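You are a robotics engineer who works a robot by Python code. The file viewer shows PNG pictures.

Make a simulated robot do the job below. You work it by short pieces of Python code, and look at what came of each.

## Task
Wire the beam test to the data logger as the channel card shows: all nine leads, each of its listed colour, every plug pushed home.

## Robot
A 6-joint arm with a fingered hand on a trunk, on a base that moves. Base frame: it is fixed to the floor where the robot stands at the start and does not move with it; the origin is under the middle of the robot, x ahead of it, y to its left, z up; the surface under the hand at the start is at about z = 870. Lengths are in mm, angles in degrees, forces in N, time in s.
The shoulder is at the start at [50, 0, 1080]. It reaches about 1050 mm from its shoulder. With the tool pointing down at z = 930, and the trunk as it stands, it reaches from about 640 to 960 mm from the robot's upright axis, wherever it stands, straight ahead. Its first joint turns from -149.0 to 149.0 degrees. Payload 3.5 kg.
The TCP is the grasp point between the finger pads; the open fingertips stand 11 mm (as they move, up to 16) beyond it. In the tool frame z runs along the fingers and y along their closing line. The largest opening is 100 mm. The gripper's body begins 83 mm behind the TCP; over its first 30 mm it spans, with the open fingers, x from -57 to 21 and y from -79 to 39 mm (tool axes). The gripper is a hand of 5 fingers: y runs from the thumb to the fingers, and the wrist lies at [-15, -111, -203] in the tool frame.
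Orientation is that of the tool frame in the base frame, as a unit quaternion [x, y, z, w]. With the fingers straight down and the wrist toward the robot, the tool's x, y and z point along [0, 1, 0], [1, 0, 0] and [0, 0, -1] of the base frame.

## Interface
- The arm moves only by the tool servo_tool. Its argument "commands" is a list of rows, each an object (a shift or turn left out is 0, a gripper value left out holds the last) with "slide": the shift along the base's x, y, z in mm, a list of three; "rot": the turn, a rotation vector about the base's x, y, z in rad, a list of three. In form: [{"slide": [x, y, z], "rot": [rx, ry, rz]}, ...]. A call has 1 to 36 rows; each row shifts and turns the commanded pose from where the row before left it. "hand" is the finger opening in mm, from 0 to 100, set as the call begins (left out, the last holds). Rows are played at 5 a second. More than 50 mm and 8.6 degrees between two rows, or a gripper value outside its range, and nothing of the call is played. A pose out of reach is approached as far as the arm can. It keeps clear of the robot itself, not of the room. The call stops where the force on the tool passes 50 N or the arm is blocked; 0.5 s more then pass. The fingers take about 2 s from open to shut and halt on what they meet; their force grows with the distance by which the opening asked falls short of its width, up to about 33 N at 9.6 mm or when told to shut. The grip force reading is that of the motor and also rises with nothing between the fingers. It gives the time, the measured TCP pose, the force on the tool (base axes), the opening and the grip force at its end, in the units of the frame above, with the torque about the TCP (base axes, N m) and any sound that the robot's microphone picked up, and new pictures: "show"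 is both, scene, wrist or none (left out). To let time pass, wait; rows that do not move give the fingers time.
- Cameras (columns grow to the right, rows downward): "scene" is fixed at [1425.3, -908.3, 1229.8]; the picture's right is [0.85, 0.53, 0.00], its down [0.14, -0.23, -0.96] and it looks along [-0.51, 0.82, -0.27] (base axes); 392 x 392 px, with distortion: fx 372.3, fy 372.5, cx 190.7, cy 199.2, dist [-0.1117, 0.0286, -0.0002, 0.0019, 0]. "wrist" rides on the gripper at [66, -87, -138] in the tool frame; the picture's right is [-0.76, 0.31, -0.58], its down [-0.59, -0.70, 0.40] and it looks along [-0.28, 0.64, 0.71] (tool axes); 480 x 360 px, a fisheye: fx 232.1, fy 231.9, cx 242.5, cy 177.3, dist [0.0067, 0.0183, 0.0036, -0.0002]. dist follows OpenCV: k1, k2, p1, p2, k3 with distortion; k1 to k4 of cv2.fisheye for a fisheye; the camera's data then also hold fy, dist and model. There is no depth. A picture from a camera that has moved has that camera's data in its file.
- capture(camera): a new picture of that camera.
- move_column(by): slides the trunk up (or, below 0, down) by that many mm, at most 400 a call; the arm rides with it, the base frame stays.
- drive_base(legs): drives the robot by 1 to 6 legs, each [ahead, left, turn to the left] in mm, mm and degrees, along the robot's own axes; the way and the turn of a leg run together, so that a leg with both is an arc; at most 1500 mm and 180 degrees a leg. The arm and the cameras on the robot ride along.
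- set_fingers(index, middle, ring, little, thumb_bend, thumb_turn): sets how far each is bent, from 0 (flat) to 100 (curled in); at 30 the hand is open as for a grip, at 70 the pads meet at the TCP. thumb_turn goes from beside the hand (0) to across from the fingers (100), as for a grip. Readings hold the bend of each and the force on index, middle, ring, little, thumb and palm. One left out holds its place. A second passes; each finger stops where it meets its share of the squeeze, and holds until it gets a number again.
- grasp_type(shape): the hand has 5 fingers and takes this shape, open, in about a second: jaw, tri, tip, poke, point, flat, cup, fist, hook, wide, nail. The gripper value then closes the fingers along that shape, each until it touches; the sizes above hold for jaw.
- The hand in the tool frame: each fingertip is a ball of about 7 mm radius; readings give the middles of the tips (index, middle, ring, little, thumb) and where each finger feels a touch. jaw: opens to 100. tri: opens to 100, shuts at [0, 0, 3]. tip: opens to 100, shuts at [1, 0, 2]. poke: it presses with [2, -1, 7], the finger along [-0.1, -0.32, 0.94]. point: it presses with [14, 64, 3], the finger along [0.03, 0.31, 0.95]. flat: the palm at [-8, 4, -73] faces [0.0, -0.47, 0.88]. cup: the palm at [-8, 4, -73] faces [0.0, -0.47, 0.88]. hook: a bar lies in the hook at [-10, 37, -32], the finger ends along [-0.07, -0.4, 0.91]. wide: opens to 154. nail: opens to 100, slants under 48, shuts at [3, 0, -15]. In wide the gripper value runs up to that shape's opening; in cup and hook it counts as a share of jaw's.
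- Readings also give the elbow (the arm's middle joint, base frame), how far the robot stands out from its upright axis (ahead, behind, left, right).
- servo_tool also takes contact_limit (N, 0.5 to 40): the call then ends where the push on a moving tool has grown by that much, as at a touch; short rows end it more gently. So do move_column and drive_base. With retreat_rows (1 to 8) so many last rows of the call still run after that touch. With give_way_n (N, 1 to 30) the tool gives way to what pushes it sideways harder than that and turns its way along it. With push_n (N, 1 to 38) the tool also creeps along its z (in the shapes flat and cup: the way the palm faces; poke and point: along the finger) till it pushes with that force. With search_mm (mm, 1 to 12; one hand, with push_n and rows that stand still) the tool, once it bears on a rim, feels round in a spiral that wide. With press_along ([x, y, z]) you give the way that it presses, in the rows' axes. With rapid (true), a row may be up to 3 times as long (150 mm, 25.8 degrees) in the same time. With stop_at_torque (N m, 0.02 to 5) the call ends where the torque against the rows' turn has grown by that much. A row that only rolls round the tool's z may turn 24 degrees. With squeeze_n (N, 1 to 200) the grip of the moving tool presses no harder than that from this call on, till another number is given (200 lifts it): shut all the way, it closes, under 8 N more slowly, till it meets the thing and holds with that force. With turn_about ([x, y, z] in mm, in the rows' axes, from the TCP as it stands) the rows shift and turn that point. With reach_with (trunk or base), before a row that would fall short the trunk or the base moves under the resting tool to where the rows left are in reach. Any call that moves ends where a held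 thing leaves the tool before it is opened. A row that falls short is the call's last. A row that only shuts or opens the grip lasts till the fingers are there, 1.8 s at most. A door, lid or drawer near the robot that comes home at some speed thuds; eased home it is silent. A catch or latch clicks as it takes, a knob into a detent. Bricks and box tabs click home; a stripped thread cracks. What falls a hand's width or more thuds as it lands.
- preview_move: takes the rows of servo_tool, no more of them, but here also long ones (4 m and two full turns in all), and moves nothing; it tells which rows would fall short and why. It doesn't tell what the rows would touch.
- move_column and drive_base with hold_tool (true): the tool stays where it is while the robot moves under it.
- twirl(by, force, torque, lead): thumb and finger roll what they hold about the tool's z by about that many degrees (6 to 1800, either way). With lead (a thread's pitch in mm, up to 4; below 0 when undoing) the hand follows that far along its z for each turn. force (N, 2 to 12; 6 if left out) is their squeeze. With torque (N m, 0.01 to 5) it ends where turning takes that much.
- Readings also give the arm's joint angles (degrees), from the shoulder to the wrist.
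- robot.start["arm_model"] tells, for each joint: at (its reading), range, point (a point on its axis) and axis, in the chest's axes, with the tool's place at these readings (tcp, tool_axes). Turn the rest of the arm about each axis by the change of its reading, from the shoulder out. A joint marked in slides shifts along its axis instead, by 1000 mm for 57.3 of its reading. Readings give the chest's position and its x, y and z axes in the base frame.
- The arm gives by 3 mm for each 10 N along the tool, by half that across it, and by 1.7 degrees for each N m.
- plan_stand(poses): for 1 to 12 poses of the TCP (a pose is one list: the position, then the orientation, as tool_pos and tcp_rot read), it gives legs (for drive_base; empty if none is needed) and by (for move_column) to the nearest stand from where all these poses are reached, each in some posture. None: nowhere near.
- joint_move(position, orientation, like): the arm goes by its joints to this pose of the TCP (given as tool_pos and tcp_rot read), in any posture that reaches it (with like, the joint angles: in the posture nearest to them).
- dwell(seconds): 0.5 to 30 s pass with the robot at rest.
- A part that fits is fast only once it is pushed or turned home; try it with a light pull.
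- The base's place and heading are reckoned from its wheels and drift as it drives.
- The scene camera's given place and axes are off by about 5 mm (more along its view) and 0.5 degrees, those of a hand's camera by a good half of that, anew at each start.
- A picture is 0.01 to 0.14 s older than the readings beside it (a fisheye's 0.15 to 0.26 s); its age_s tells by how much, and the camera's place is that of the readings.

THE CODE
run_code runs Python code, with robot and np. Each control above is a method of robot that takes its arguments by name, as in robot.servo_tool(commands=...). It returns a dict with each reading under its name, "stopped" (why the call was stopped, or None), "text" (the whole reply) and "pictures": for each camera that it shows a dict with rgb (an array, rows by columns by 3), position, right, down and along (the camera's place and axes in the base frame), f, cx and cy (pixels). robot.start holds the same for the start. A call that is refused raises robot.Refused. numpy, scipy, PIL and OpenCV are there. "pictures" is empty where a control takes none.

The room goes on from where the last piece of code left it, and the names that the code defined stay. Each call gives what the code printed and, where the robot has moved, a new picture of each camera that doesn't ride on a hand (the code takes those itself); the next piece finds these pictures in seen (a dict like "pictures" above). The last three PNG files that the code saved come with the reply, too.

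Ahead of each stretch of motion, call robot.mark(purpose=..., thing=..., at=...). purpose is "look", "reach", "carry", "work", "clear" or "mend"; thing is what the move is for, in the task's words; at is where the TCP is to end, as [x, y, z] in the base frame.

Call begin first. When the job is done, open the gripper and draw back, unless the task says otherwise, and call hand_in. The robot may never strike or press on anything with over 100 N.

Request:
begin()

```text
The code runs in /workdir/runs/start0.
time_s: 0.0
tool_pos: [701.6, 243.9, 1078.6]
tcp_rot: [0.708, 0.707, 0.0, 0.0]
force: [0.1, -0.1, 0.4]
moment: [0.01, 0.0, -0.01]
opening: 100.0
gripper_force: 0.0
shape: jaw
bend: [30.0, 30.0, 30.0, 30.0, 30.0, 98.0]
finger forces: [0.0, 0.0, 0.0, 0.0, 0.1, 0.1]
fingertips: [[7.0, 55.0, -0.4], [-10.6, 55.9, 3.0], [-28.1, 57.4, 0.1], [-43.3, 52.7, -21.4], [0.1, -57.8, 3.5]]
joint angles: [-22.9, 109.0, 0.0, 8.1, -14.0, -74.7, 22.4]
elbow: [502.0, 189.6, 1248.5]
trunk travel left (down, up): [-575.0, 135.0]
robot x, y, heading: [1.4, -0.6, -0.0]
stands out: [772.0, 313.0, 329.0, 310.0]
chest position: [-1.6, 0.9, 1079.5]
chest axes: [[1.0, 0.0, 0.0006], [0.0, 1.0, -0.0012], [-0.0006, 0.0012, 1.0]]
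at 0 s; pictures: scene
```

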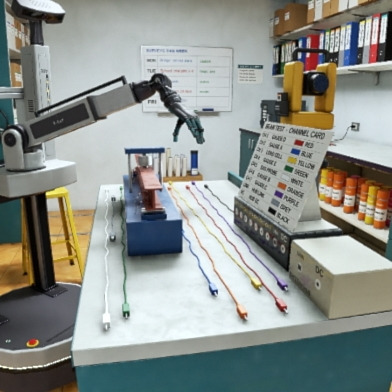

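```python
from PIL import Image
import cv2, json
print(robot.start.keys())
print(robot.start['arm_model'])
s=robot.capture(camera='scene'); w=robot.capture(camera='wrist')
print(s.keys()); 
for k,v in w['pictures']['wrist'].items():
    if k!='rgb': print(k,v)
for k,v in s['pictures']['scene'].items():
    if k!='rgb': print(k,v)
S0=s['pictures']['scene'];W0=w['pictures']['wrist']
def up(rgb,name,box=None,k=3):
    im=Image.fromarray(rgb)
    if box: im=im.crop(box)
    im=im.resize((int(im.width*k),int(im.height*k)),Image.LANCZOS); im.save(name)
up(S0['rgb'],'s.png',k=3); up(W0['rgb'],'w.png',k=2.5); up(S0['rgb'],'s2.png',(220,110,350,290),k=7)
```

```text
dict_keys(['stopped', 'text', 'time_s', 'tool_pos', 'tcp_rot', 'force', 'moment', 'opening', 'gripper_force', 'shape', 'bend', 'finger forces', 'fingertips', 'joint angles', 'elbow', 'trunk travel left (down, up)', 'robot x, y, heading', 'stands out', 'chest position', 'chest axes', 'pictures', 'arm_model'])
{'at': [-22.88, 109.0, 0.0, 8.07, -14.04, -74.68, 22.4], 'range': [[-147.0, 147.0], [38.0, 138.0], [0.0, 0.0], [0.0, 19.0], [-164.0, 164.0], [-115.0, 115.0], [-172.0, 172.0]], 'point': [[50.6, -1.1, -129.7], [50.7, -1.3, 0.3], [364.4, 130.9, 117.4], [504.5, 190.0, 169.8], [504.5, 190.0, 169.8], [591.6, 226.7, 202.3], [630.7, 226.8, 150.4]], 'axis': [[-0.0006, 0.0012, -1.0], [0.3888, -0.9213, -0.0013], [0.0, 0.0, 0.0], [0.8713, 0.3672, 0.3254], [0.8713, 0.3672, 0.3254], [0.3045, -0.9248, 0.2281], [0.6013, 0.0009, -0.799]], 'slides': [False, False, False, True, False, False, False], 'tcp': [702.7, 242.0, -0.7], 'tool_axes': [[0.0, 1.0, 0.0011], [1.0, 0.0, -0.0006], [-0.0006, 0.0011, -1.0]]}
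dict_keys(['stopped', 'text', 'taken', 'pictures'])
position [ 614.  311. 1218.]
right [ 0.3062 -0.7557  0.579 ]
down [-0.703  -0.5896 -0.3977]
along [ 0.642  -0.2852 -0.7117]
f 232.1
cx 242.5
cy 177.3
fy 231.9
dist [ 0.0067  0.0183  0.0036 -0.0002]
model fisheye
age_s 0.223
position [1425.3 -908.3 1229.8]
right [0.8479 0.5301 0.    ]
down [ 0.143  -0.2287 -0.9629]
along [-0.5104  0.8165 -0.2697]
f 372.3
cx 190.7
cy 199.2
fy 372.5
dist [-0.1117  0.0286 -0.0002  0.0019  0.    ]
model radial
age_s 0.067
at 0 s; pictures: s.png, w.png, s2.png
```

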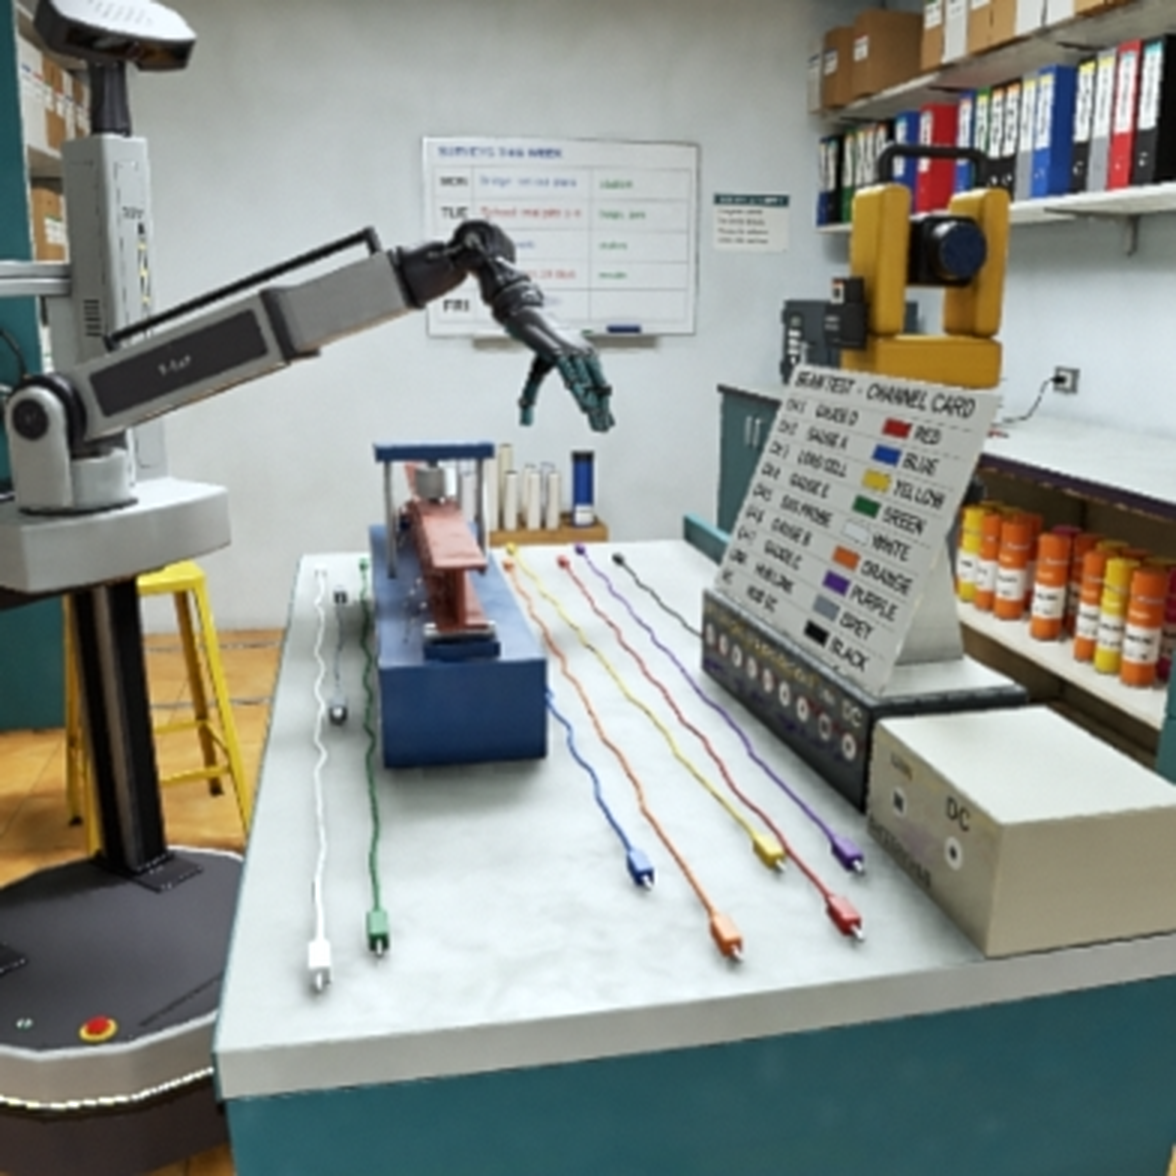

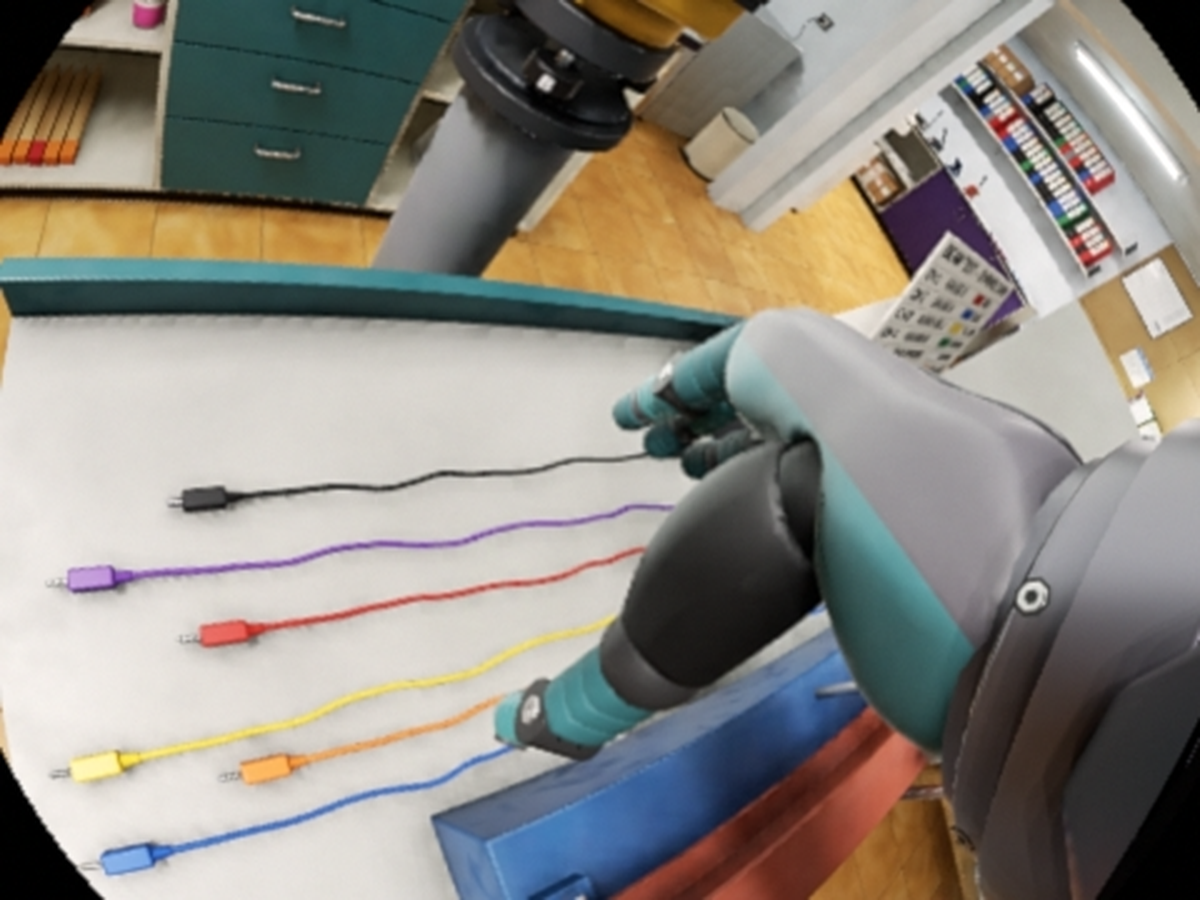

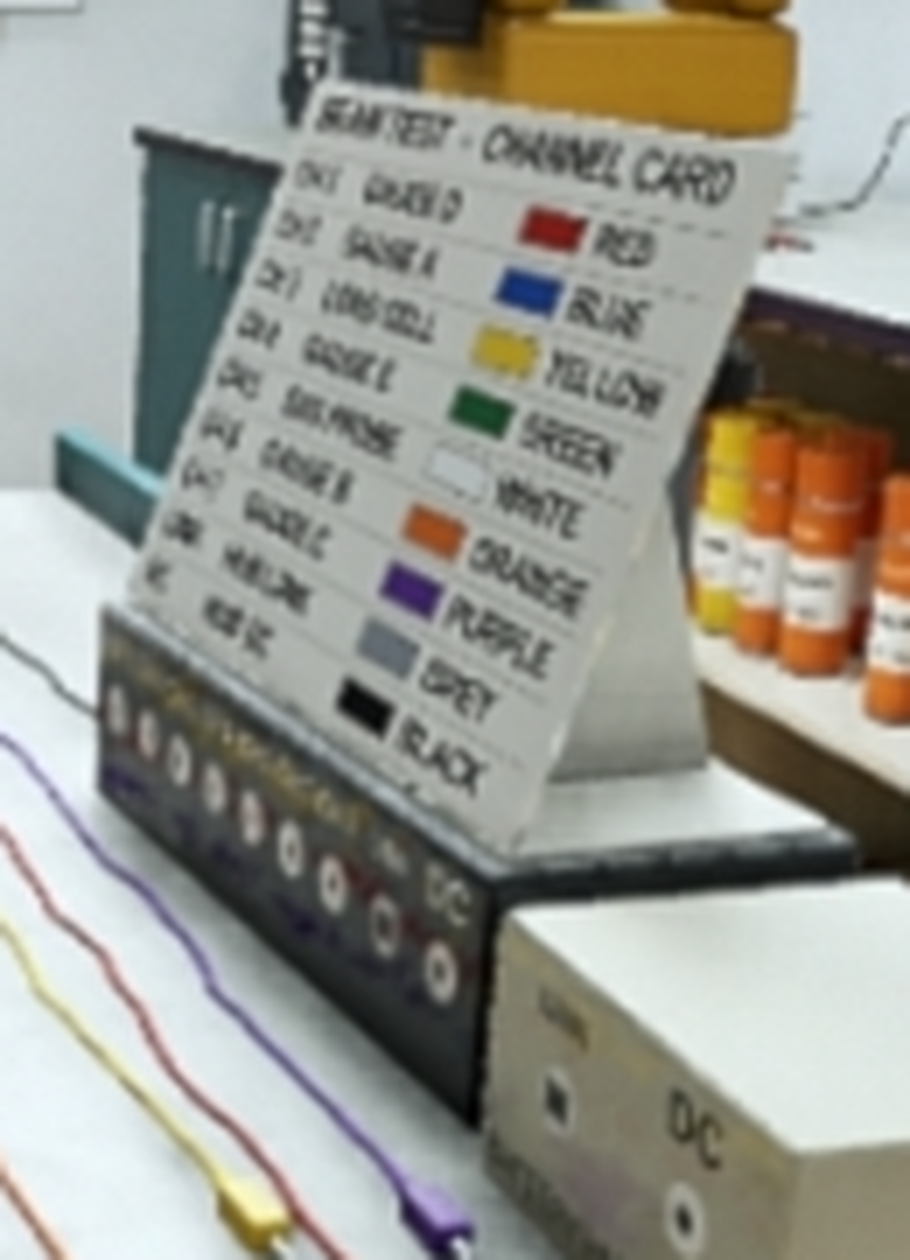

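```python
from scipy.spatial.transform import Rotation as Rot
def ray(P,u,v):
    K=np.array([[P['f'],0,P['cx']],[0,P['fy'],P['cy']],[0,0,1.]])
    if P['model']=='fisheye':
        x=(u-P['cx'])/P['f'];y=(v-P['cy'])/P['fy']; td=np.hypot(x,y); k=P['dist']; t=td
        for i in range(20):
            f=t*(1+k[0]*t**2+k[1]*t**4+k[2]*t**6+k[3]*t**8)-td
            df=1+3*k[0]*t**2+5*k[1]*t**4+7*k[2]*t**6+9*k[3]*t**8
            t-=f/df
        d=np.array([np.sin(t)*x/max(td,1e-9),np.sin(t)*y/max(td,1e-9),np.cos(t)])
    else:
        p=cv2.undistortPoints(np.array([[[u,v]]],float),K,np.array(P['dist']))[0,0]
        d=np.array([p[0],p[1],1.])
    d=d[0]*np.array(P['right'])+d[1]*np.array(P['down'])+d[2]*np.array(P['along'])
    return np.array(P['position'],float),d/np.linalg.norm(d)
def proj(P,X):
    X=np.atleast_2d(np.array(X,float))-np.array(P['position'])
    c=np.stack([X@np.array(P['right']),X@np.array(P['down']),X@np.array(P['along'])],-1)
    k=P['dist']
    if P['model']=='fisheye':
        r=np.hypot(c[:,0],c[:,1]);t=np.arctan2(r,c[:,2]);td=t*(1+k[0]*t**2+k[1]*t**4+k[2]*t**6+k[3]*t**8)
        x=td*c[:,0]/np.maximum(r,1e-9);y=td*c[:,1]/np.maximum(r,1e-9)
    else:
        a=c[:,0]/c[:,2];b=c[:,1]/c[:,2];r2=a*a+b*b;g=1+k[0]*r2+k[1]*r2*r2+k[4]*r2**3
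        x=a*g+2*k[2]*a*b+k[3]*(r2+2*a*a);y=b*g+k[2]*(r2+2*b*b)+2*k[3]*a*b
    return np.stack([x*P['f']+P['cx'],y*P['fy']+P['cy']],-1)
def onz(P,u,v,z):
    o,d=ray(P,u,v);return o+d*(z-o[2])/d[2]
def onplane(P,u,v,p,n):
    o,d=ray(P,u,v);n=np.array(n,float);return o+d*((np.array(p)-o)@n)/(d@n)
def tri(obs):
    A=np.zeros((3,3));b=np.zeros(3);rs=[]
    for P,u,v in obs:
        o,d=ray(P,u,v);M=np.eye(3)-np.outer(d,d);A+=M;b+=M@o;rs.append((o,M))
    X=np.linalg.solve(A,b);return X,[round(float(np.linalg.norm(M@(X-o))),1) for o,M in rs]
np.set_printoptions(precision=1,suppress=True,linewidth=150)
def q(u,k): return (u+.5)/k-.5
for n,(u,v) in dict(benchFL=(218,1050),benchFR=(1176,932),benchBL=(300,555),benchBR=(690,540),white=(319,960),green=(378,927),blue=(640,865),orange=(727,932),yellow=(769,849),red=(844,915),purple=(848,853),grey1=(338,712),grey2=(341,596),white2=(320,572),green2=(364,564),or2=(509,566),ye2=(512,549),red2=(564,562),pur2=(580,549),blk2=(619,559),rigFL=(385,767),rigFR=(546,758),logL=(702,673),logR=(866,812),hubL=(869,835),hubR=(988,957),hubRR=(1176,935)).items():
    print(n,onz(S0,q(u,3),q(v,3),870 if n[:3] in('ben','rig','log','hub') else 876))
for n,(u,v),(u2,v2) in [('blk',(205,498),(619,559)),('pur',(91,578),(580,549)),('red',(224,633),(564,562)),('yel',(96,766),(512,549)),('or',(265,769),(509,566))]:
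    print(n,onz(W0,q(u,2.5),q(v,2.5),876),tri([(W0,q(u,2.5),q(v,2.5)),(S0,q(u2,3),q(v2,3))]))
print('blue',onz(W0,q(127,2.5),q(859,2.5),876))
up(S0['rgb'],'s.png',(90,135,210,275),k=8); up(S0['rgb'],'s2.png',(225,185,345,325),k=8);up(S0['rgb'],'s3.png',(90,260,300,340),k=6)
```

```text
benchFL [1034.2 -615.   870. ]
benchFR [1431.4 -248.6  870. ]
benchBL [300.1 169.9 870. ]
benchBR [720.8 543.1 870. ]
white [1027.4 -535.7  876. ]
green [1032.4 -492.4  876. ]
blue [1125.  -347.7  876. ]
orange [1204.8 -389.8  876. ]
yellow [1187. -285.  876.]
red [1256.4 -337.8  876. ]
purple [1233.5 -263.5  876. ]
grey1 [ 776. -254.  876.]
grey2 [515.2  25.9 876. ]
white2 [410.6  97.3 876. ]
green2 [430.1 159.9 876. ]
or2 [600.4 252.6 876. ]
ye2 [547.3 335.3 876. ]
red2 [649.8 309.4 876. ]
pur2 [627.9 385.5 876. ]
blk2 [703.5 362.9 876. ]
rigFL [ 877.9 -309.5  870. ]
rigFR [ 974.3 -227.5  870. ]
logL [991.2  21.1 870. ]
logR [1221.4 -187.5  870. ]
hubL [1234.3 -220.6  870. ]
hubR [1339.  -329.8  870. ]
hubRR [1431.7 -252.1  870. ]
blk [700.5 386.5 876. ] (array([697. , 384.2, 872.5]), [5.1, 5.1])
pur [623.7 410.9 876. ] (array([619.5, 409. , 871.3]), [5.3, 5.3])
red [644.4 333.3 876. ] (array([641.1, 331.2, 870.9]), [4.4, 4.4])
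yel [544.9 354.5 876. ] (array([540.3, 352.7, 871.3]), [4.4, 4.4])
or [592.5 277.8 876. ] (array([589. , 275. , 869.4]), [3.7, 3.7])
blue [511.6 318.7 876. ]
at 0 s; pictures: s.png, s2.png, s3.png
```

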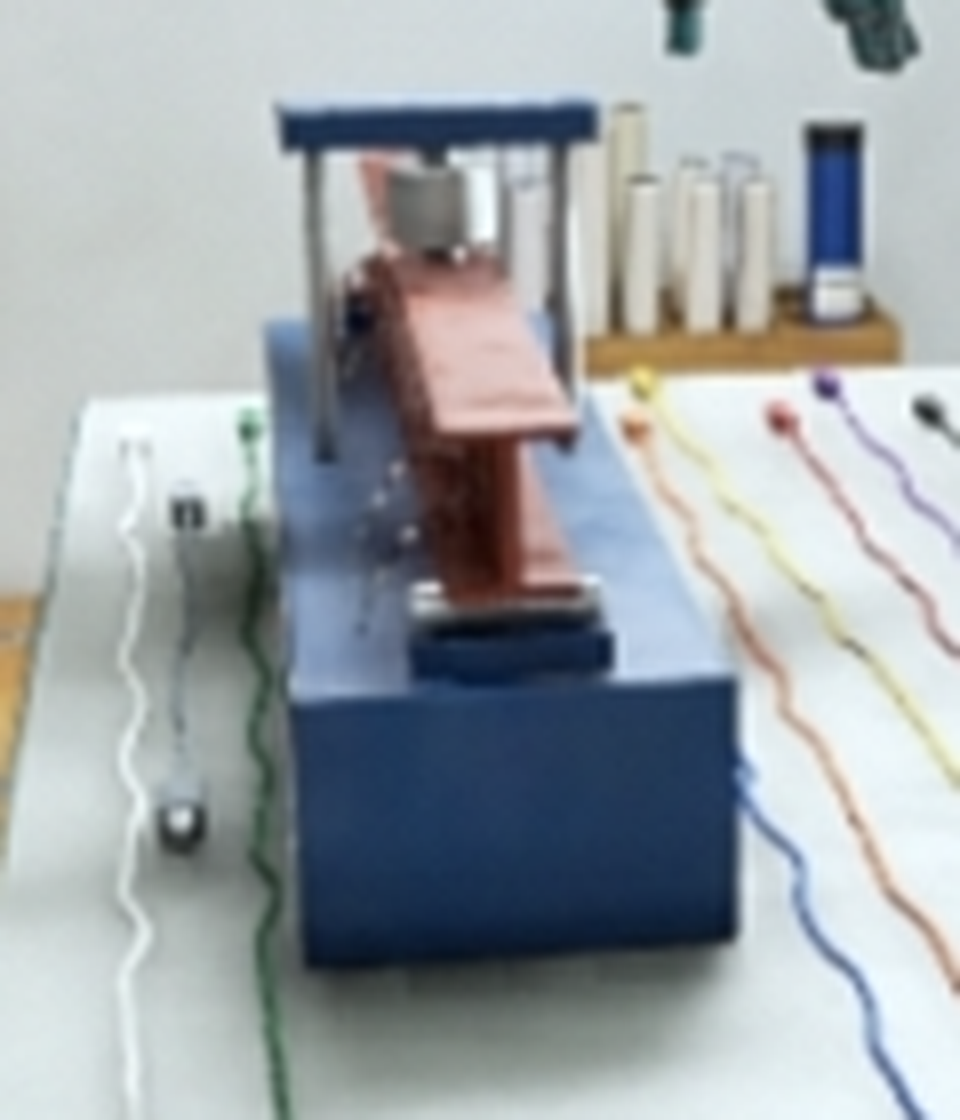

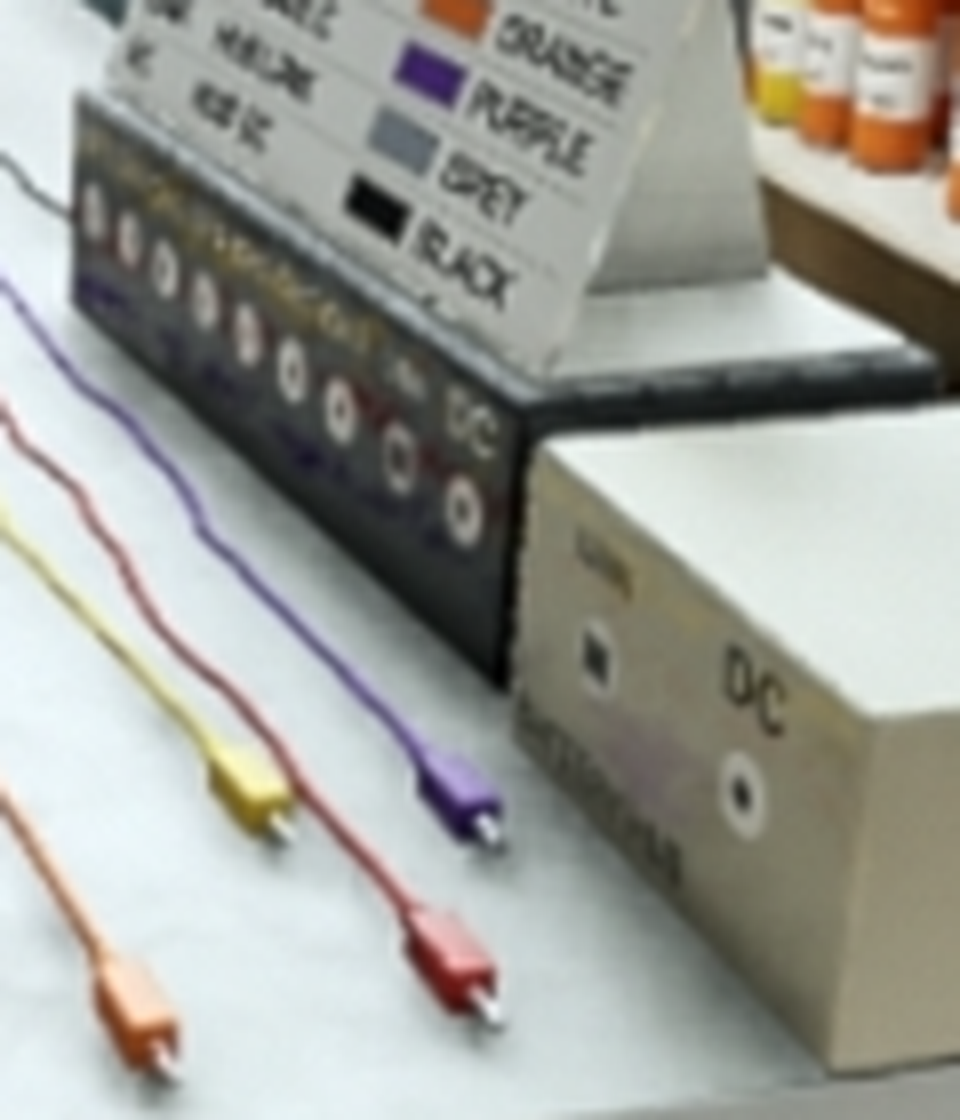

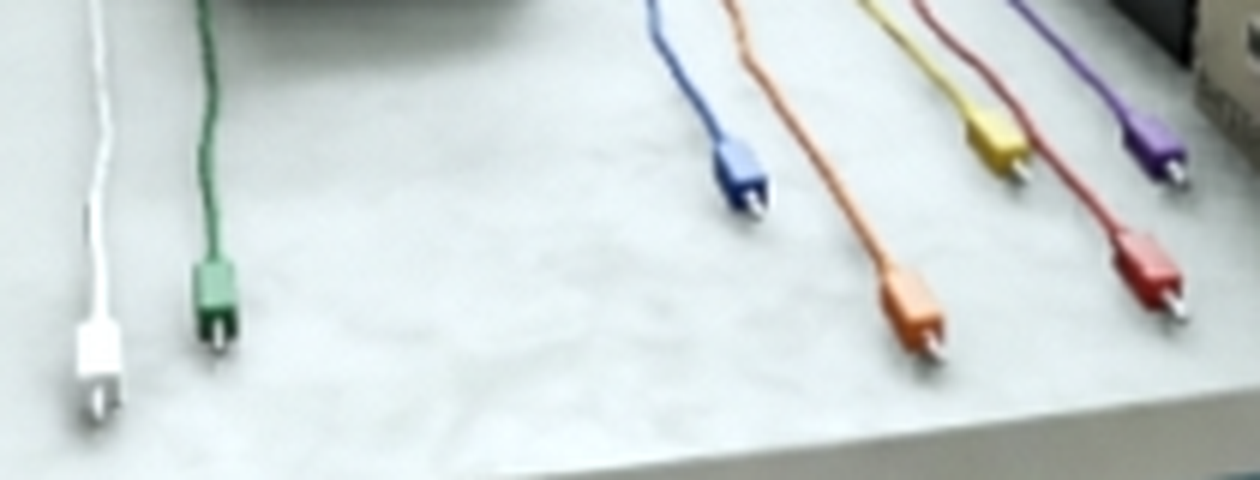

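```python
TH=np.radians(43.0)
RB=np.array([[np.cos(TH),-np.sin(TH),0],[np.sin(TH),np.cos(TH),0],[0,0,1.]])  # bench->base
def B(X): return np.array(X,float)@RB      # base->bench
def Wd(X): return np.array(X,float)@RB.T   # bench->base
def ona(P,u,v,a): return B(onplane(P,u,v,Wd([a,0,0]),RB[:,0]))
def onb(P,u,v,b): return B(onplane(P,u,v,Wd([0,b,0]),RB[:,1]))
print('cam',B(S0['position']),'tcp',B(robot.start['tool_pos']))
for n,(u,v) in dict(benchFL=(218,1050),benchFR=(1176,932),benchBL=(300,555),benchBR=(690,540),white=(319,960),green=(378,927),blue=(640,865),orange=(727,932),yellow=(769,849),red=(844,915),purple=(848,853),grey1=(338,712),grey2=(341,596),white2=(320,572),green2=(364,564),or2=(509,566),ye2=(512,549),red2=(564,562),pur2=(580,549),blk2=(619,559),rigFL=(385,767),rigFR=(546,758),logL=(702,673),logR=(866,812),hubL=(869,835),hubR=(988,957),hubRR=(1176,935)).items():
    print(n,B(onz(S0,q(u,3),q(v,3),870 if n[:3] in('ben','rig','log','hub') else 876)))
print('rig top',onb(S0,q(381,3),q(667,3),-825),onb(S0,q(547,3),q(659,3),-825))
print('rig far',B(onz(S0,q(370,3),q(526,3),951)))
print('rig far wrist',B(onz(W0,q(433,2.5),q(818,2.5),870)),B(onz(W0,q(488,2.5),q(845,2.5),951)))
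print('post foot',B(onz(S0,90+q(325,8),135+q(460,8),951)))
for b in(-520,-560):print('frame',onb(S0,90+q(280,8),135+q(105,8),b),onb(S0,90+q(597,8),135+q(103,8),b))
print('beam end',onb(S0,90+q(437,8),135+q(430,8),-800),onb(S0,90+q(578,8),135+q(425,8),-800))
for p in [(95,212),(127,240),(165,270),(203,300),(246,335),(291,370),(340,412),(400,455),(463,510),(520,405),(78,92)]:
    print('log',ona(S0,225+q(p[0],8),185+q(p[1],8),740))
for p in [(597,660),(743,795),(875,715)]:
    print('hub',ona(S0,225+q(p[0],8),185+q(p[1],8),753))
print('card',onb(S0,q(1003,3),q(398,3),-950),onb(S0,q(882,3),q(695,3),-950))
print('teal cab floor',B(onz(S0,5,243,0)),'stool',B(onz(S0,q(75,3),q(822,3),0)),B(onz(S0,q(250,3),q(850,3),0)), 'floor',B(onz(S0,0,390,0)))
```

```text
cam [  422.9 -1636.3  1229.8] tcp [ 679.5 -300.1 1078.6]
benchFL [  337.  -1155.1   870. ]
benchFR [  877.3 -1158.    870. ]
benchBL [335.4 -80.4 870. ]
benchBR [897.6 -94.4 870. ]
white [  386.1 -1092.5   876. ]
green [  419.2 -1064.2   876. ]
blue [  585.7 -1021.5   876. ]
orange [  615.3 -1106.8   876. ]
yellow [  673.7 -1018.    876. ]
red [  688.5 -1103.9   876. ]
purple [  722.4 -1034.    876. ]
grey1 [ 394.2 -715.   876. ]
grey2 [ 394.4 -332.4  876. ]
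white2 [ 366.6 -208.9  876. ]
green2 [ 423.6 -176.4  876. ]
or2 [ 611.4 -224.7  876. ]
ye2 [ 628.9 -128.   876. ]
red2 [ 686.3 -216.9  876. ]
pur2 [ 722.1 -146.3  876. ]
blk2 [ 762.  -214.4  876. ]
rigFL [ 431.  -825.1  870. ]
rigFR [ 557.4 -830.9  870. ]
logL [ 739.3 -660.6  870. ]
logR [ 765.4 -970.1  870. ]
hubL [  752.2 -1003.1   870. ]
hubR [  754.3 -1154.4   870. ]
hubRR [  875.1 -1160.8   870. ]
rig top [ 432.  -825.   952.4] [ 559.8 -825.   950.7]
rig far [ 433. -292.  951.]
rig far wrist [ 568.1 -286.5  870. ] [ 567.5 -285.5  951. ]
post foot [ 450. -547.  951.]
frame [ 439.6 -520.  1080.7] [ 558.1 -520.  1077.9]
frame [ 439.  -560.  1086.1] [ 553.3 -560.  1083.3]
beam end [ 476.1 -800.  1023. ] [ 517.  -800.  1022.6]
log [ 740.  -679.5  915.1]
log [ 740.  -715.1  916.1]
log [ 740.  -754.3  918.2]
log [ 740.  -790.8  920.3]
log [ 740.  -829.2  922.1]
log [ 740.  -866.3  924.3]
log [ 740.  -903.8  925.4]
log [ 740.  -945.4  929. ]
log [ 740.  -985.6  929.9]
log [  740.  -1012.2   968.6]
log [ 740.  -655.6  952.5]
hub [  753.  -1037.9   911.2]
hub [  753.  -1108.4   911.8]
hub [  753.  -1153.3   953.6]
card [ 854.2 -950.  1159.8] [ 780.4 -950.   950.7]
teal cab floor [-622.2 1580.6    0. ] stool [-307.9  935.3    0. ] [129.  725.3   0. ] floor [-165.3 -234.     0. ]
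at 0 s; pictures: none, as the robot has not moved
```

```python
Z=np.array([0,0,1.])
def ori(yaw,tilt,opt,roll=0):
    """tool rotation (bench frame) for a plug pointing along bench yaw (deg, 0=+a); opt A: pin at +x, B: pin at -x"""
    y=np.radians(yaw);t=np.radians(tilt);d=np.array([np.cos(y),np.sin(y),0])
    z=d*np.sin(t)-Z*np.cos(t); x=(d*np.cos(t)+Z*np.sin(t))*(1 if opt=='A' else -1)
    R=np.stack([x,np.cross(z,x),z],1)
    return Rot.from_rotvec(d*np.radians(roll)).as_matrix()@R
def pose(p,R): return list(map(float,Wd(p)))+list(map(float,Rot.from_matrix(RB@R).as_quat()))
for name,ps in dict(look=[pose([330,-480,980],ori(-90,30,'B'))],
   front=[pose([400,b,912],ori(0,30,'A')) for b in(-330,-550,-780)],
   logger=[pose([725,-680,912],ori(0,30,'B')),pose([740,-900,912],ori(0,30,'B')),pose([586,-1020,880],ori(-90,30,'B')),pose([690,-1104,880],ori(-90,30,'B'))]).items():
    r=robot.plan_stand(poses=ps);print(name,r)
```

```text
look {'stopped': None, 'text': 'legs: []\nby: -200.0', 'legs': [], 'by': -200.0, 'pictures': {}}
front {'stopped': None, 'text': 'legs: [[0.0, -375.0, 0.0]]\nby: 0.0', 'legs': [[0.0, -375.0, 0.0]], 'by': 0.0, 'pictures': {}}
logger {'stopped': None, 'text': 'legs: [[450.0, -525.0, 0.0]]\nby: 0.0', 'legs': [[450.0, -525.0, 0.0]], 'by': 0.0, 'pictures': {}}
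at 0 s; pictures: scene
```

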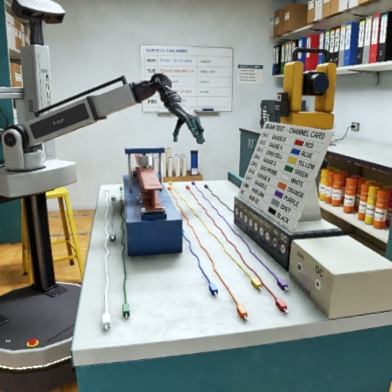

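```python
LOG=[]
def show(r,keys=('stopped','time_s','force','opening','gripper_force')):
    global LAST
    LAST=r
    R=RB.T@Rot.from_quat(r['tcp_rot']).as_matrix()
    print('tcp(bench)',B(r['tool_pos']),{k:r.get(k) for k in keys})
robot.mark(purpose='look',thing='sockets on the beam test rig',at=list(map(float,Wd([399,-500,1208]))))
r=robot.move_column(by=130);show(r)
r=robot.grasp_type(shape='tip');print(r['text'])
d=Wd([-280,-200,0])
r=robot.drive_base(legs=[[float(d[0]),float(d[1]),0]]);print(r['text']);show(r)
W1=robot.capture(camera='wrist')['pictures']['wrist'];up(W1['rgb'],'w.png',k=2.5)
```

```text
tcp(bench) [ 680.4 -300.9 1207.9] {'stopped': None, 'time_s': 2.2, 'force': [0.4, -0.1, 0.4], 'opening': 100.0, 'gripper_force': 0.1}
time_s: 3.1
tool_pos: [701.1, 244.2, 1208.5]
tcp_rot: [0.708, 0.707, 0.0, 0.002]
force: [0.0, -0.3, 0.7]
moment: [0.0, 0.01, -0.03]
opening: 99.6
gripper_force: 0.1
shape: tip
bend: [30.0, 87.0, 92.0, 90.0, 29.0, 98.0]
finger forces: [0.1, 0.1, 0.0, 0.0, 0.0, 0.0]
fingertips: [[0.8, 55.2, 0.1], [-9.7, -8.9, -26.7], [-24.7, -16.7, -38.5], [-36.2, -12.3, -40.1], [0.1, -57.8, 3.5]]
joint angles: [-22.9, 108.8, 0.0, 8.0, -14.1, -74.5, 22.4]
elbow: [506.3, 191.1, 1382.0]
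trunk travel left (down, up): [-705.0, 5.0]
robot x, y, heading: [1.4, -0.6, -0.0]
stands out: [766.0, 313.0, 330.0, 310.0]
chest position: [-0.8, 1.4, 1211.5]
chest axes: [[1.0, 0.0, 0.0006], [0.0, 1.0, -0.0012], [-0.0006, 0.0012, 1.0]]
time_s: 5.5
tool_pos: [632.2, -94.6, 1208.6]
tcp_rot: [0.709, 0.706, 0.0, 0.002]
force: [-0.5, 0.0, 0.5]
moment: [-0.02, -0.02, -0.02]
opening: 99.6
gripper_force: 0.0
shape: tip
bend: [30.0, 91.0, 93.0, 96.0, 29.0, 98.0]
finger forces: [0.1, 0.1, 0.1, 0.1, 0.1, 0.0]
fingertips: [[0.8, 55.2, 0.1], [-8.7, -11.6, -31.5], [-23.0, -17.2, -40.9], [-33.4, -16.0, -47.3], [0.1, -57.8, 3.5]]
joint angles: [-22.9, 108.8, 0.0, 8.0, -14.1, -74.5, 22.4]
elbow: [435.1, -146.4, 1377.4]
trunk travel left (down, up): [-707.0, 3.0]
robot x, y, heading: [-69.3, -338.1, -0.1]
stands out: [766.0, 323.0, 330.0, 311.0]
chest position: [-71.8, -334.8, 1211.4]
chest axes: [[1.0, -0.0035, 0.0005], [0.0035, 1.0, -0.0017], [-0.0005, 0.0017, 1.0]]
tcp(bench) [ 397.8 -500.3 1208.6] {'stopped': None, 'time_s': 5.5, 'force': [-0.5, 0.0, 0.5], 'opening': 99.6, 'gripper_force': 0.0}
at 6 s; pictures: scene, w.png
```

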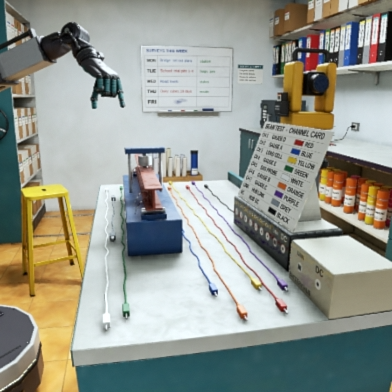

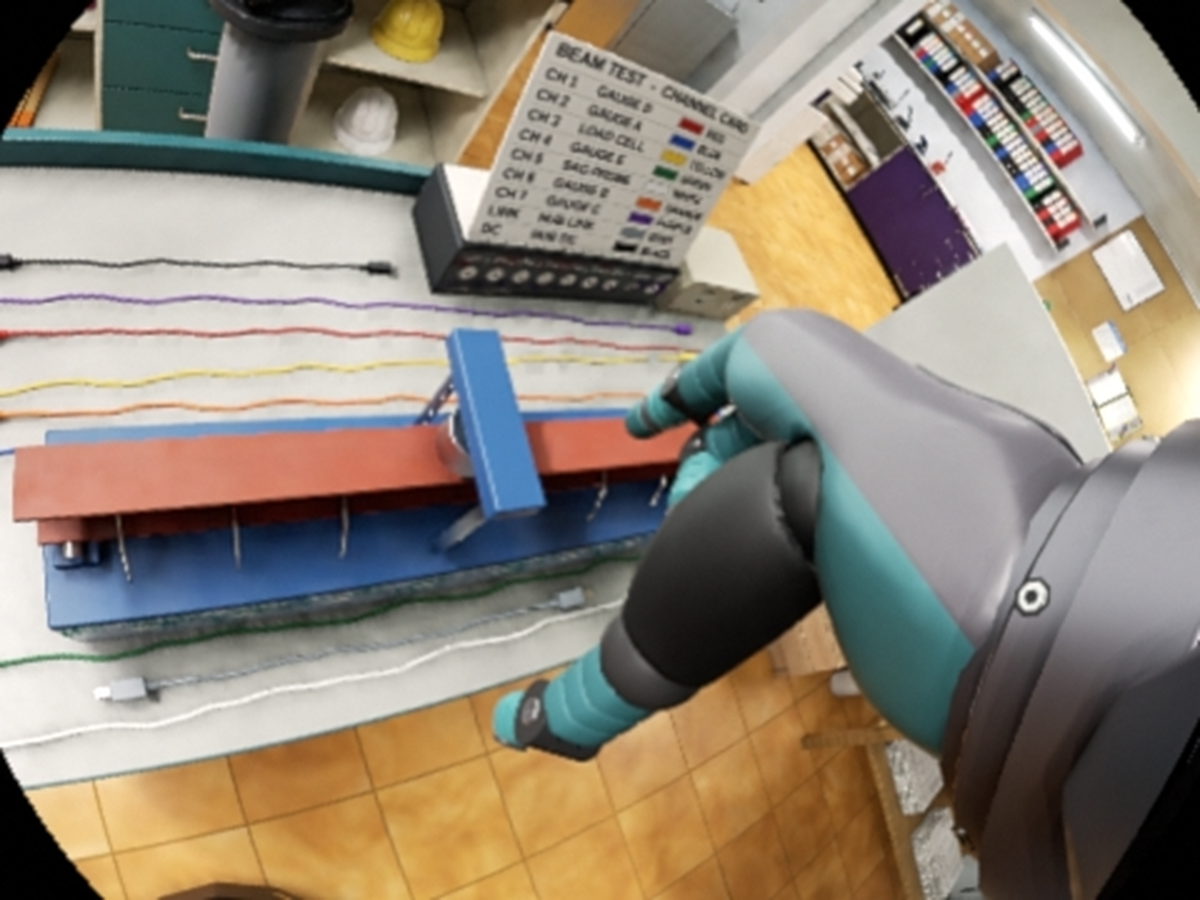

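```python
from scipy.spatial.transform import Slerp
def cur(r=None):
    r=r or LAST
    return B(r['tool_pos']), RB.T@Rot.from_quat(r['tcp_rot']).as_matrix()
def rows_for(wps,start=None,step=40.,rstep=7.,ease=True,blend=25.):
    """wps: list of (pos,R) in the bench frame -> smooth rows"""
    p0,R0=start or cur()
    Ps=[np.array(p0,float)]+[np.array(w[0],float) for w in wps]; Rs=[R0]
    for w in wps: Rs.append(w[1] if w[1] is not None else Rs[-1])
    L=[max(np.linalg.norm(Ps[i+1]-Ps[i])/step,np.degrees(Rot.from_matrix(Rs[i+1]@Rs[i].T).magnitude())/rstep,1e-3) for i in range(len(wps))]
    S=np.r_[0,np.cumsum(L)];T=S[-1];sl=Slerp(S,Rot.from_matrix(np.array(Rs)))
    if ease and T>1.5:
        n=int(np.ceil(T+1.2)); w=np.ones(n); w[0]=.5; w[-1]=.35
        if n>3: w[-2]=.8
        while T/w.sum()>1.0: w=np.insert(w,1,1.)
    else: w=np.ones(max(1,int(np.ceil(T))))
    s=np.clip(np.r_[0,np.cumsum(w)]/w.sum()*T,0,T)
    P=np.stack([np.interp(s,S,[p[k] for p in Ps]) for k in range(3)],1);Q=sl(s)
    return [dict(slide=list(map(float,Wd(P[i+1]-P[i]))),rot=list(map(float,Wd((Q[i+1]*Q[i].inv()).as_rotvec())))) for i in range(len(s)-1)]
def go(wps,step=40.,rstep=7.,check=True,**kw):
    rows=rows_for(wps,step=step,rstep=rstep)
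    for i in range(0,len(rows),36):
        ch=rows[i:i+36]
        if check:
            pv=robot.preview_move(commands=ch)
            if 'short' in pv['text'] and not pv['text'].startswith('No') : print('PREVIEW:',pv['text'])
        r=robot.servo_tool(commands=ch,**kw)
        if r['stopped']: break
    show(r);return r
def pv(wps,start=None):
    rows=rows_for(wps,start=start);r=robot.preview_move(commands=rows[:36]);print(len(rows),r);return r
def snap(name='w.png',k=2.5,box=None):
    P=robot.capture(camera='wrist')['pictures']['wrist'];P['tcp']=cur();P['tips']=LAST['fingertips'];PICS.append(P)
    if name: up(P['rgb'],name,box,k)
    print('pic',len(PICS)-1);return P
PICS=[W0,W1]
pv([([330,-500,960],ori(-90,25,'B'))])
```

```text
9 {'stopped': None, 'text': 'every row is in reach\nfingertips at the last pose, as now bent (base frame): [[622.0, -104.0, 960.0], [570.0, -146.0, 993.0], [573.0, -157.0, 1007.0], [578.0, -161.0, 1018.0], [541.0, -183.0, 958.0]]', 'every row is in reach': '', 'fingertips at the last pose, as now bent (base frame)': [[622.0, -104.0, 960.0], [570.0, -146.0, 993.0], [573.0, -157.0, 1007.0], [578.0, -161.0, 1018.0], [541.0, -183.0, 958.0]], 'pictures': {}}
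at 6 s; pictures: scene
```

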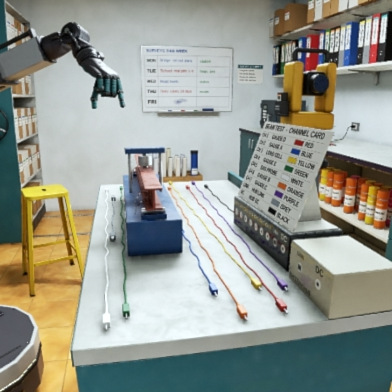

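```python
def go(wps,step=40.,rstep=7.,check=True,**kw):
    rows=rows_for(wps,step=step,rstep=rstep)
    for i in range(0,len(rows),36):
        ch=rows[i:i+36]
        if check:
            p=robot.preview_move(commands=ch)
            if not p['text'].startswith('every row is in reach'): raise RuntimeError(p['text'])
        r=robot.servo_tool(commands=ch,**kw)
        if r['stopped']: break
    show(r);return r
robot.mark(purpose='look',thing='sockets on the beam test rig',at=list(map(float,Wd([330,-500,960]))))
r=go([([345,-500,1120],ori(-90,10,'B')),([330,-500,960],ori(-90,25,'B'))],hand=32)
print(r['text'])
P=snap()
```

```text
tcp(bench) [ 328.1 -500.2  959.5] {'stopped': None, 'time_s': 8.8, 'force': [0.3, -0.8, 0.6], 'opening': 27.2, 'gripper_force': 0.2}
time_s: 8.8
tool_pos: [581.1, -142.0, 959.5]
tcp_rot: [0.389, 0.896, -0.085, 0.197]
force: [0.3, -0.8, 0.6]
moment: [0.01, 0.02, -0.01]
opening: 27.2
gripper_force: 0.2
shape: tip
bend: [55.0, 91.0, 94.0, 96.0, 58.0, 100.0]
finger forces: [0.0, 0.1, 0.0, 0.0, 0.0, 0.0]
fingertips: [[-0.8, 23.1, 4.3], [-8.9, -12.3, -32.0], [-23.0, -17.2, -40.9], [-33.4, -16.0, -47.3], [-0.3, -24.0, 3.4]]
joint angles: [-19.9, 83.1, 0.0, 1.5, -6.0, -40.0, -28.8]
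elbow: [359.3, -198.1, 1161.3]
joints allow a turn about the tool's z of: [180.0, -160.0]
trunk travel left (down, up): [-707.0, 3.0]
robot x, y, heading: [-69.2, -337.7, -0.1]
stands out: [691.0, 323.0, 310.0, 311.0]
chest position: [-72.0, -335.2, 1211.4]
chest axes: [[1.0, -0.0035, 0.0008], [0.0035, 1.0, -0.001], [-0.0008, 0.001, 1.0]]
pic 2
at 9 s; pictures: scene, w.png
```

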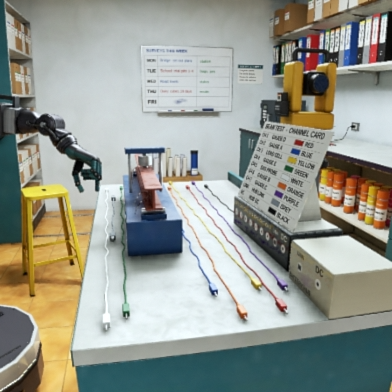

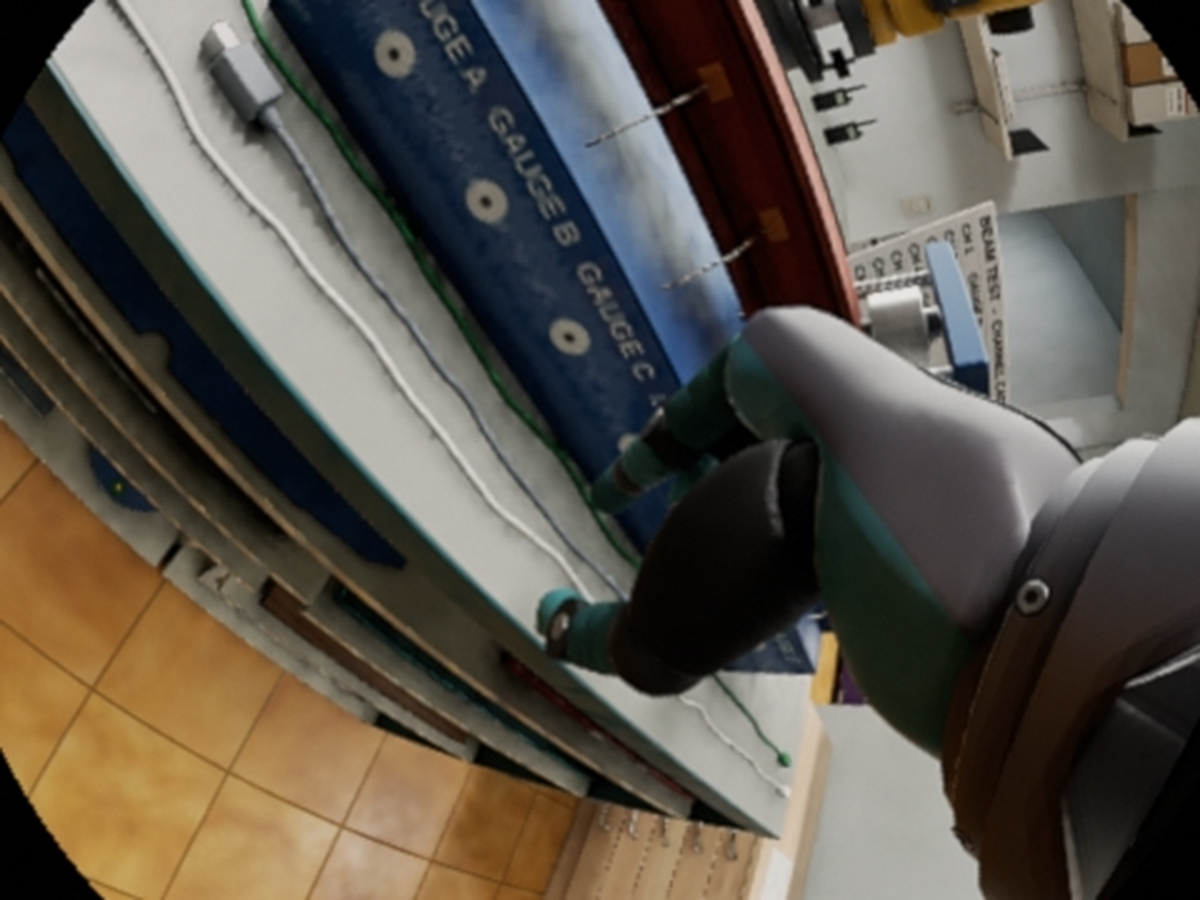

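```python
from PIL import ImageDraw
def rect(P,o,eu,ev,ur,vr,s=2.,name=None,grid=20,gamma=1.0):
    """ortho view: point = o+u*eu+v*ev (bench); u to right from ur[0] to ur[1], v downward from vr[0] to vr[1]"""
    nu=int(abs(ur[1]-ur[0])*s);nv=int(abs(vr[1]-vr[0])*s)
    U,V=np.meshgrid(np.linspace(*ur,nu),np.linspace(*vr,nv))
    X=np.array(o,float)+U[...,None]*np.array(eu,float)+V[...,None]*np.array(ev,float)
    uv=proj(P,Wd(X.reshape(-1,3))).reshape(nv,nu,2).astype(np.float32)
    im=cv2.remap(P['rgb'],uv[...,0],uv[...,1],cv2.INTER_CUBIC)
    if gamma!=1: im=(255*(im/255.)**gamma).astype(np.uint8)
    I=Image.fromarray(im)
    if grid:
        D=ImageDraw.Draw(I)
        us=np.arange(np.ceil(min(ur)/grid)*grid,max(ur),grid);vs=np.arange(np.ceil(min(vr)/grid)*grid,max(vr),grid)
        for u in us:
            x=(u-ur[0])/(ur[1]-ur[0])*(nu-1);D.text((x+2,0),'%d'%u,fill=(255,0,255));D.line([x,0,x,8],fill=(255,0,255))
            for v in vs:
                y=(v-vr[0])/(vr[1]-vr[0])*(nv-1);D.point([(x,y),(x+1,y),(x-1,y),(x,y+1),(x,y-1)],fill=(255,0,255))
        for v in vs:
            y=(v-vr[0])/(vr[1]-vr[0])*(nv-1);D.text((0,y),'%d'%v,fill=(255,0,255))
    if name:I.save(name)
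    return I
def face(P,a,br,zr=(970,860),**k): return rect(P,[a,0,0],[0,1,0],[0,0,1],br,zr,**k)
def top(P,z,br,ar,**k): return rect(P,[0,0,z],[0,1,0],[1,0,0],br,ar,**k)
face(P,434,(-260,-660),s=3,name='a.png',gamma=.7)
top(P,874,(-260,-660),(460,320),s=3,name='b.png',gamma=.8)
top(W1,874,(-180,-1180),(900,320),s=1.4,name='c.png',grid=50);
```

```text
at 9 s; pictures: a.png, b.png, c.png
```

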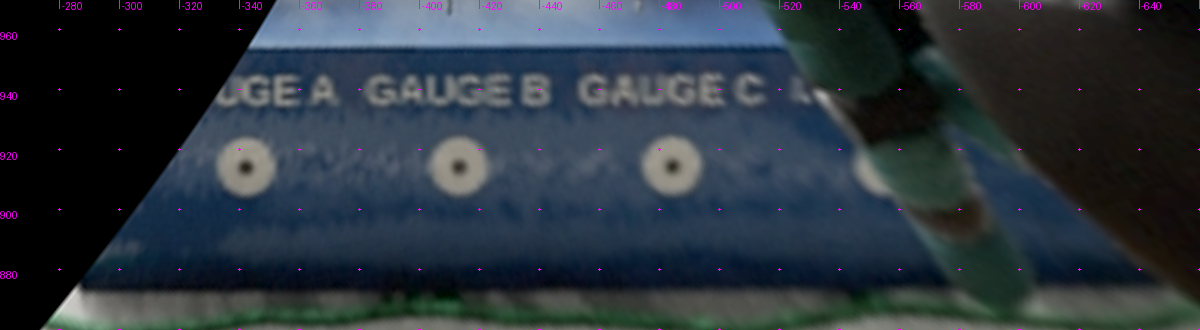

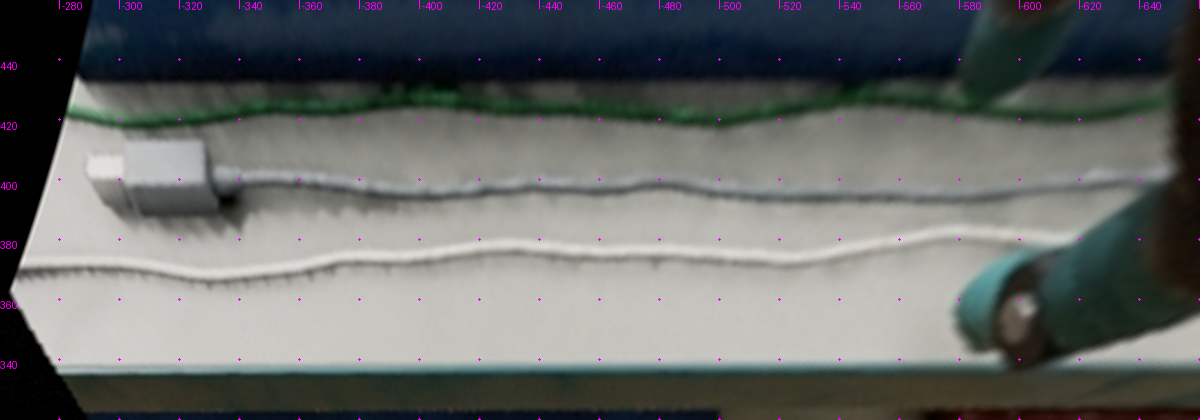

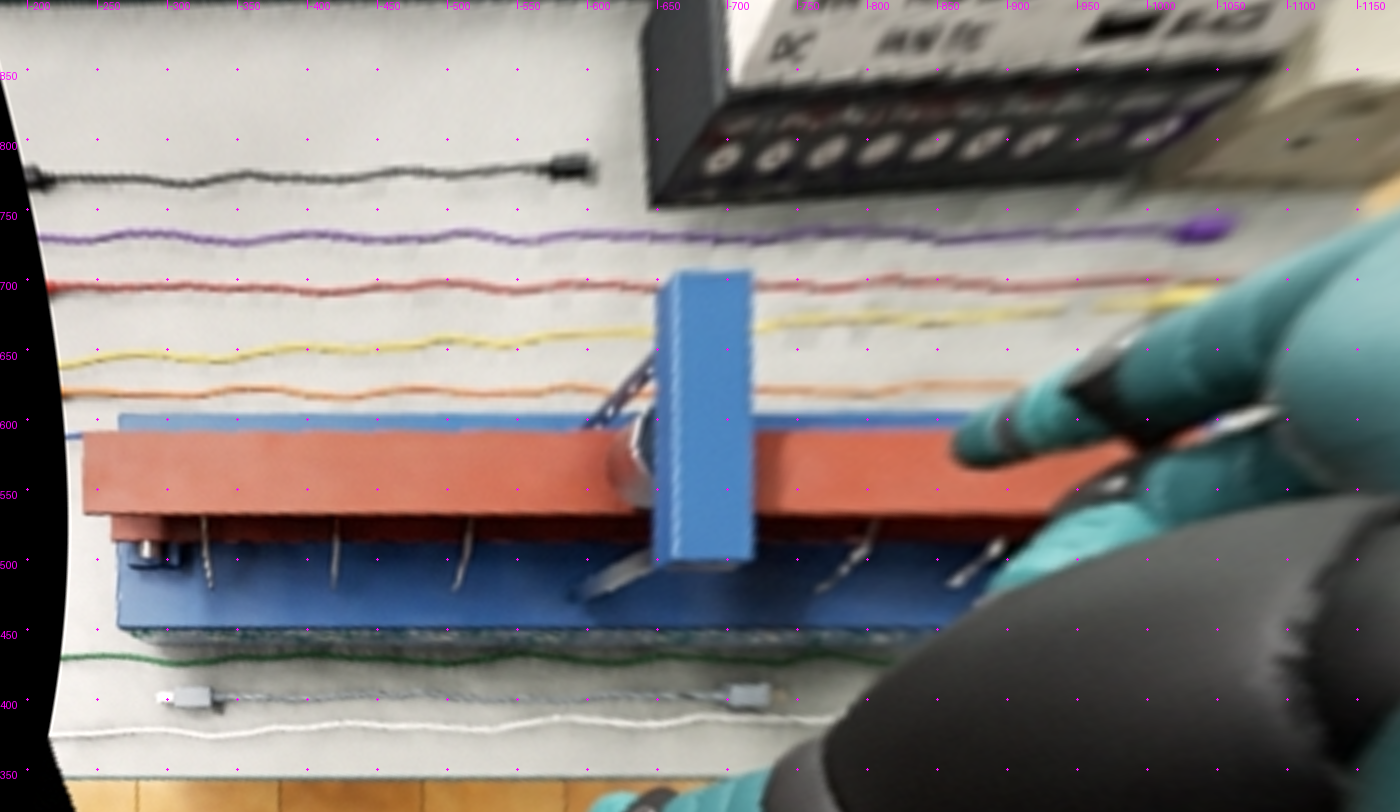

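```python
robot.mark(purpose='reach',thing='red lead, right-hand plug',at=list(map(float,Wd([561,-1110,1060]))))
r=go([([330,-700,1060],ori(-90,30,'B'))])
P=snap()
face(P,434,(-460,-860),s=3,name='a.png',gamma=.7)
top(P,877,(-460,-860),(460,320),s=3,name='b.png',gamma=.8)
```

```text
tcp(bench) [ 331.2 -700.  1061. ] {'stopped': None, 'time_s': 11.2, 'force': [0.3, -0.5, 0.0], 'opening': 27.2, 'gripper_force': 0.1}
pic 3
at 11 s; pictures: scene, w.png, a.png, b.png
```

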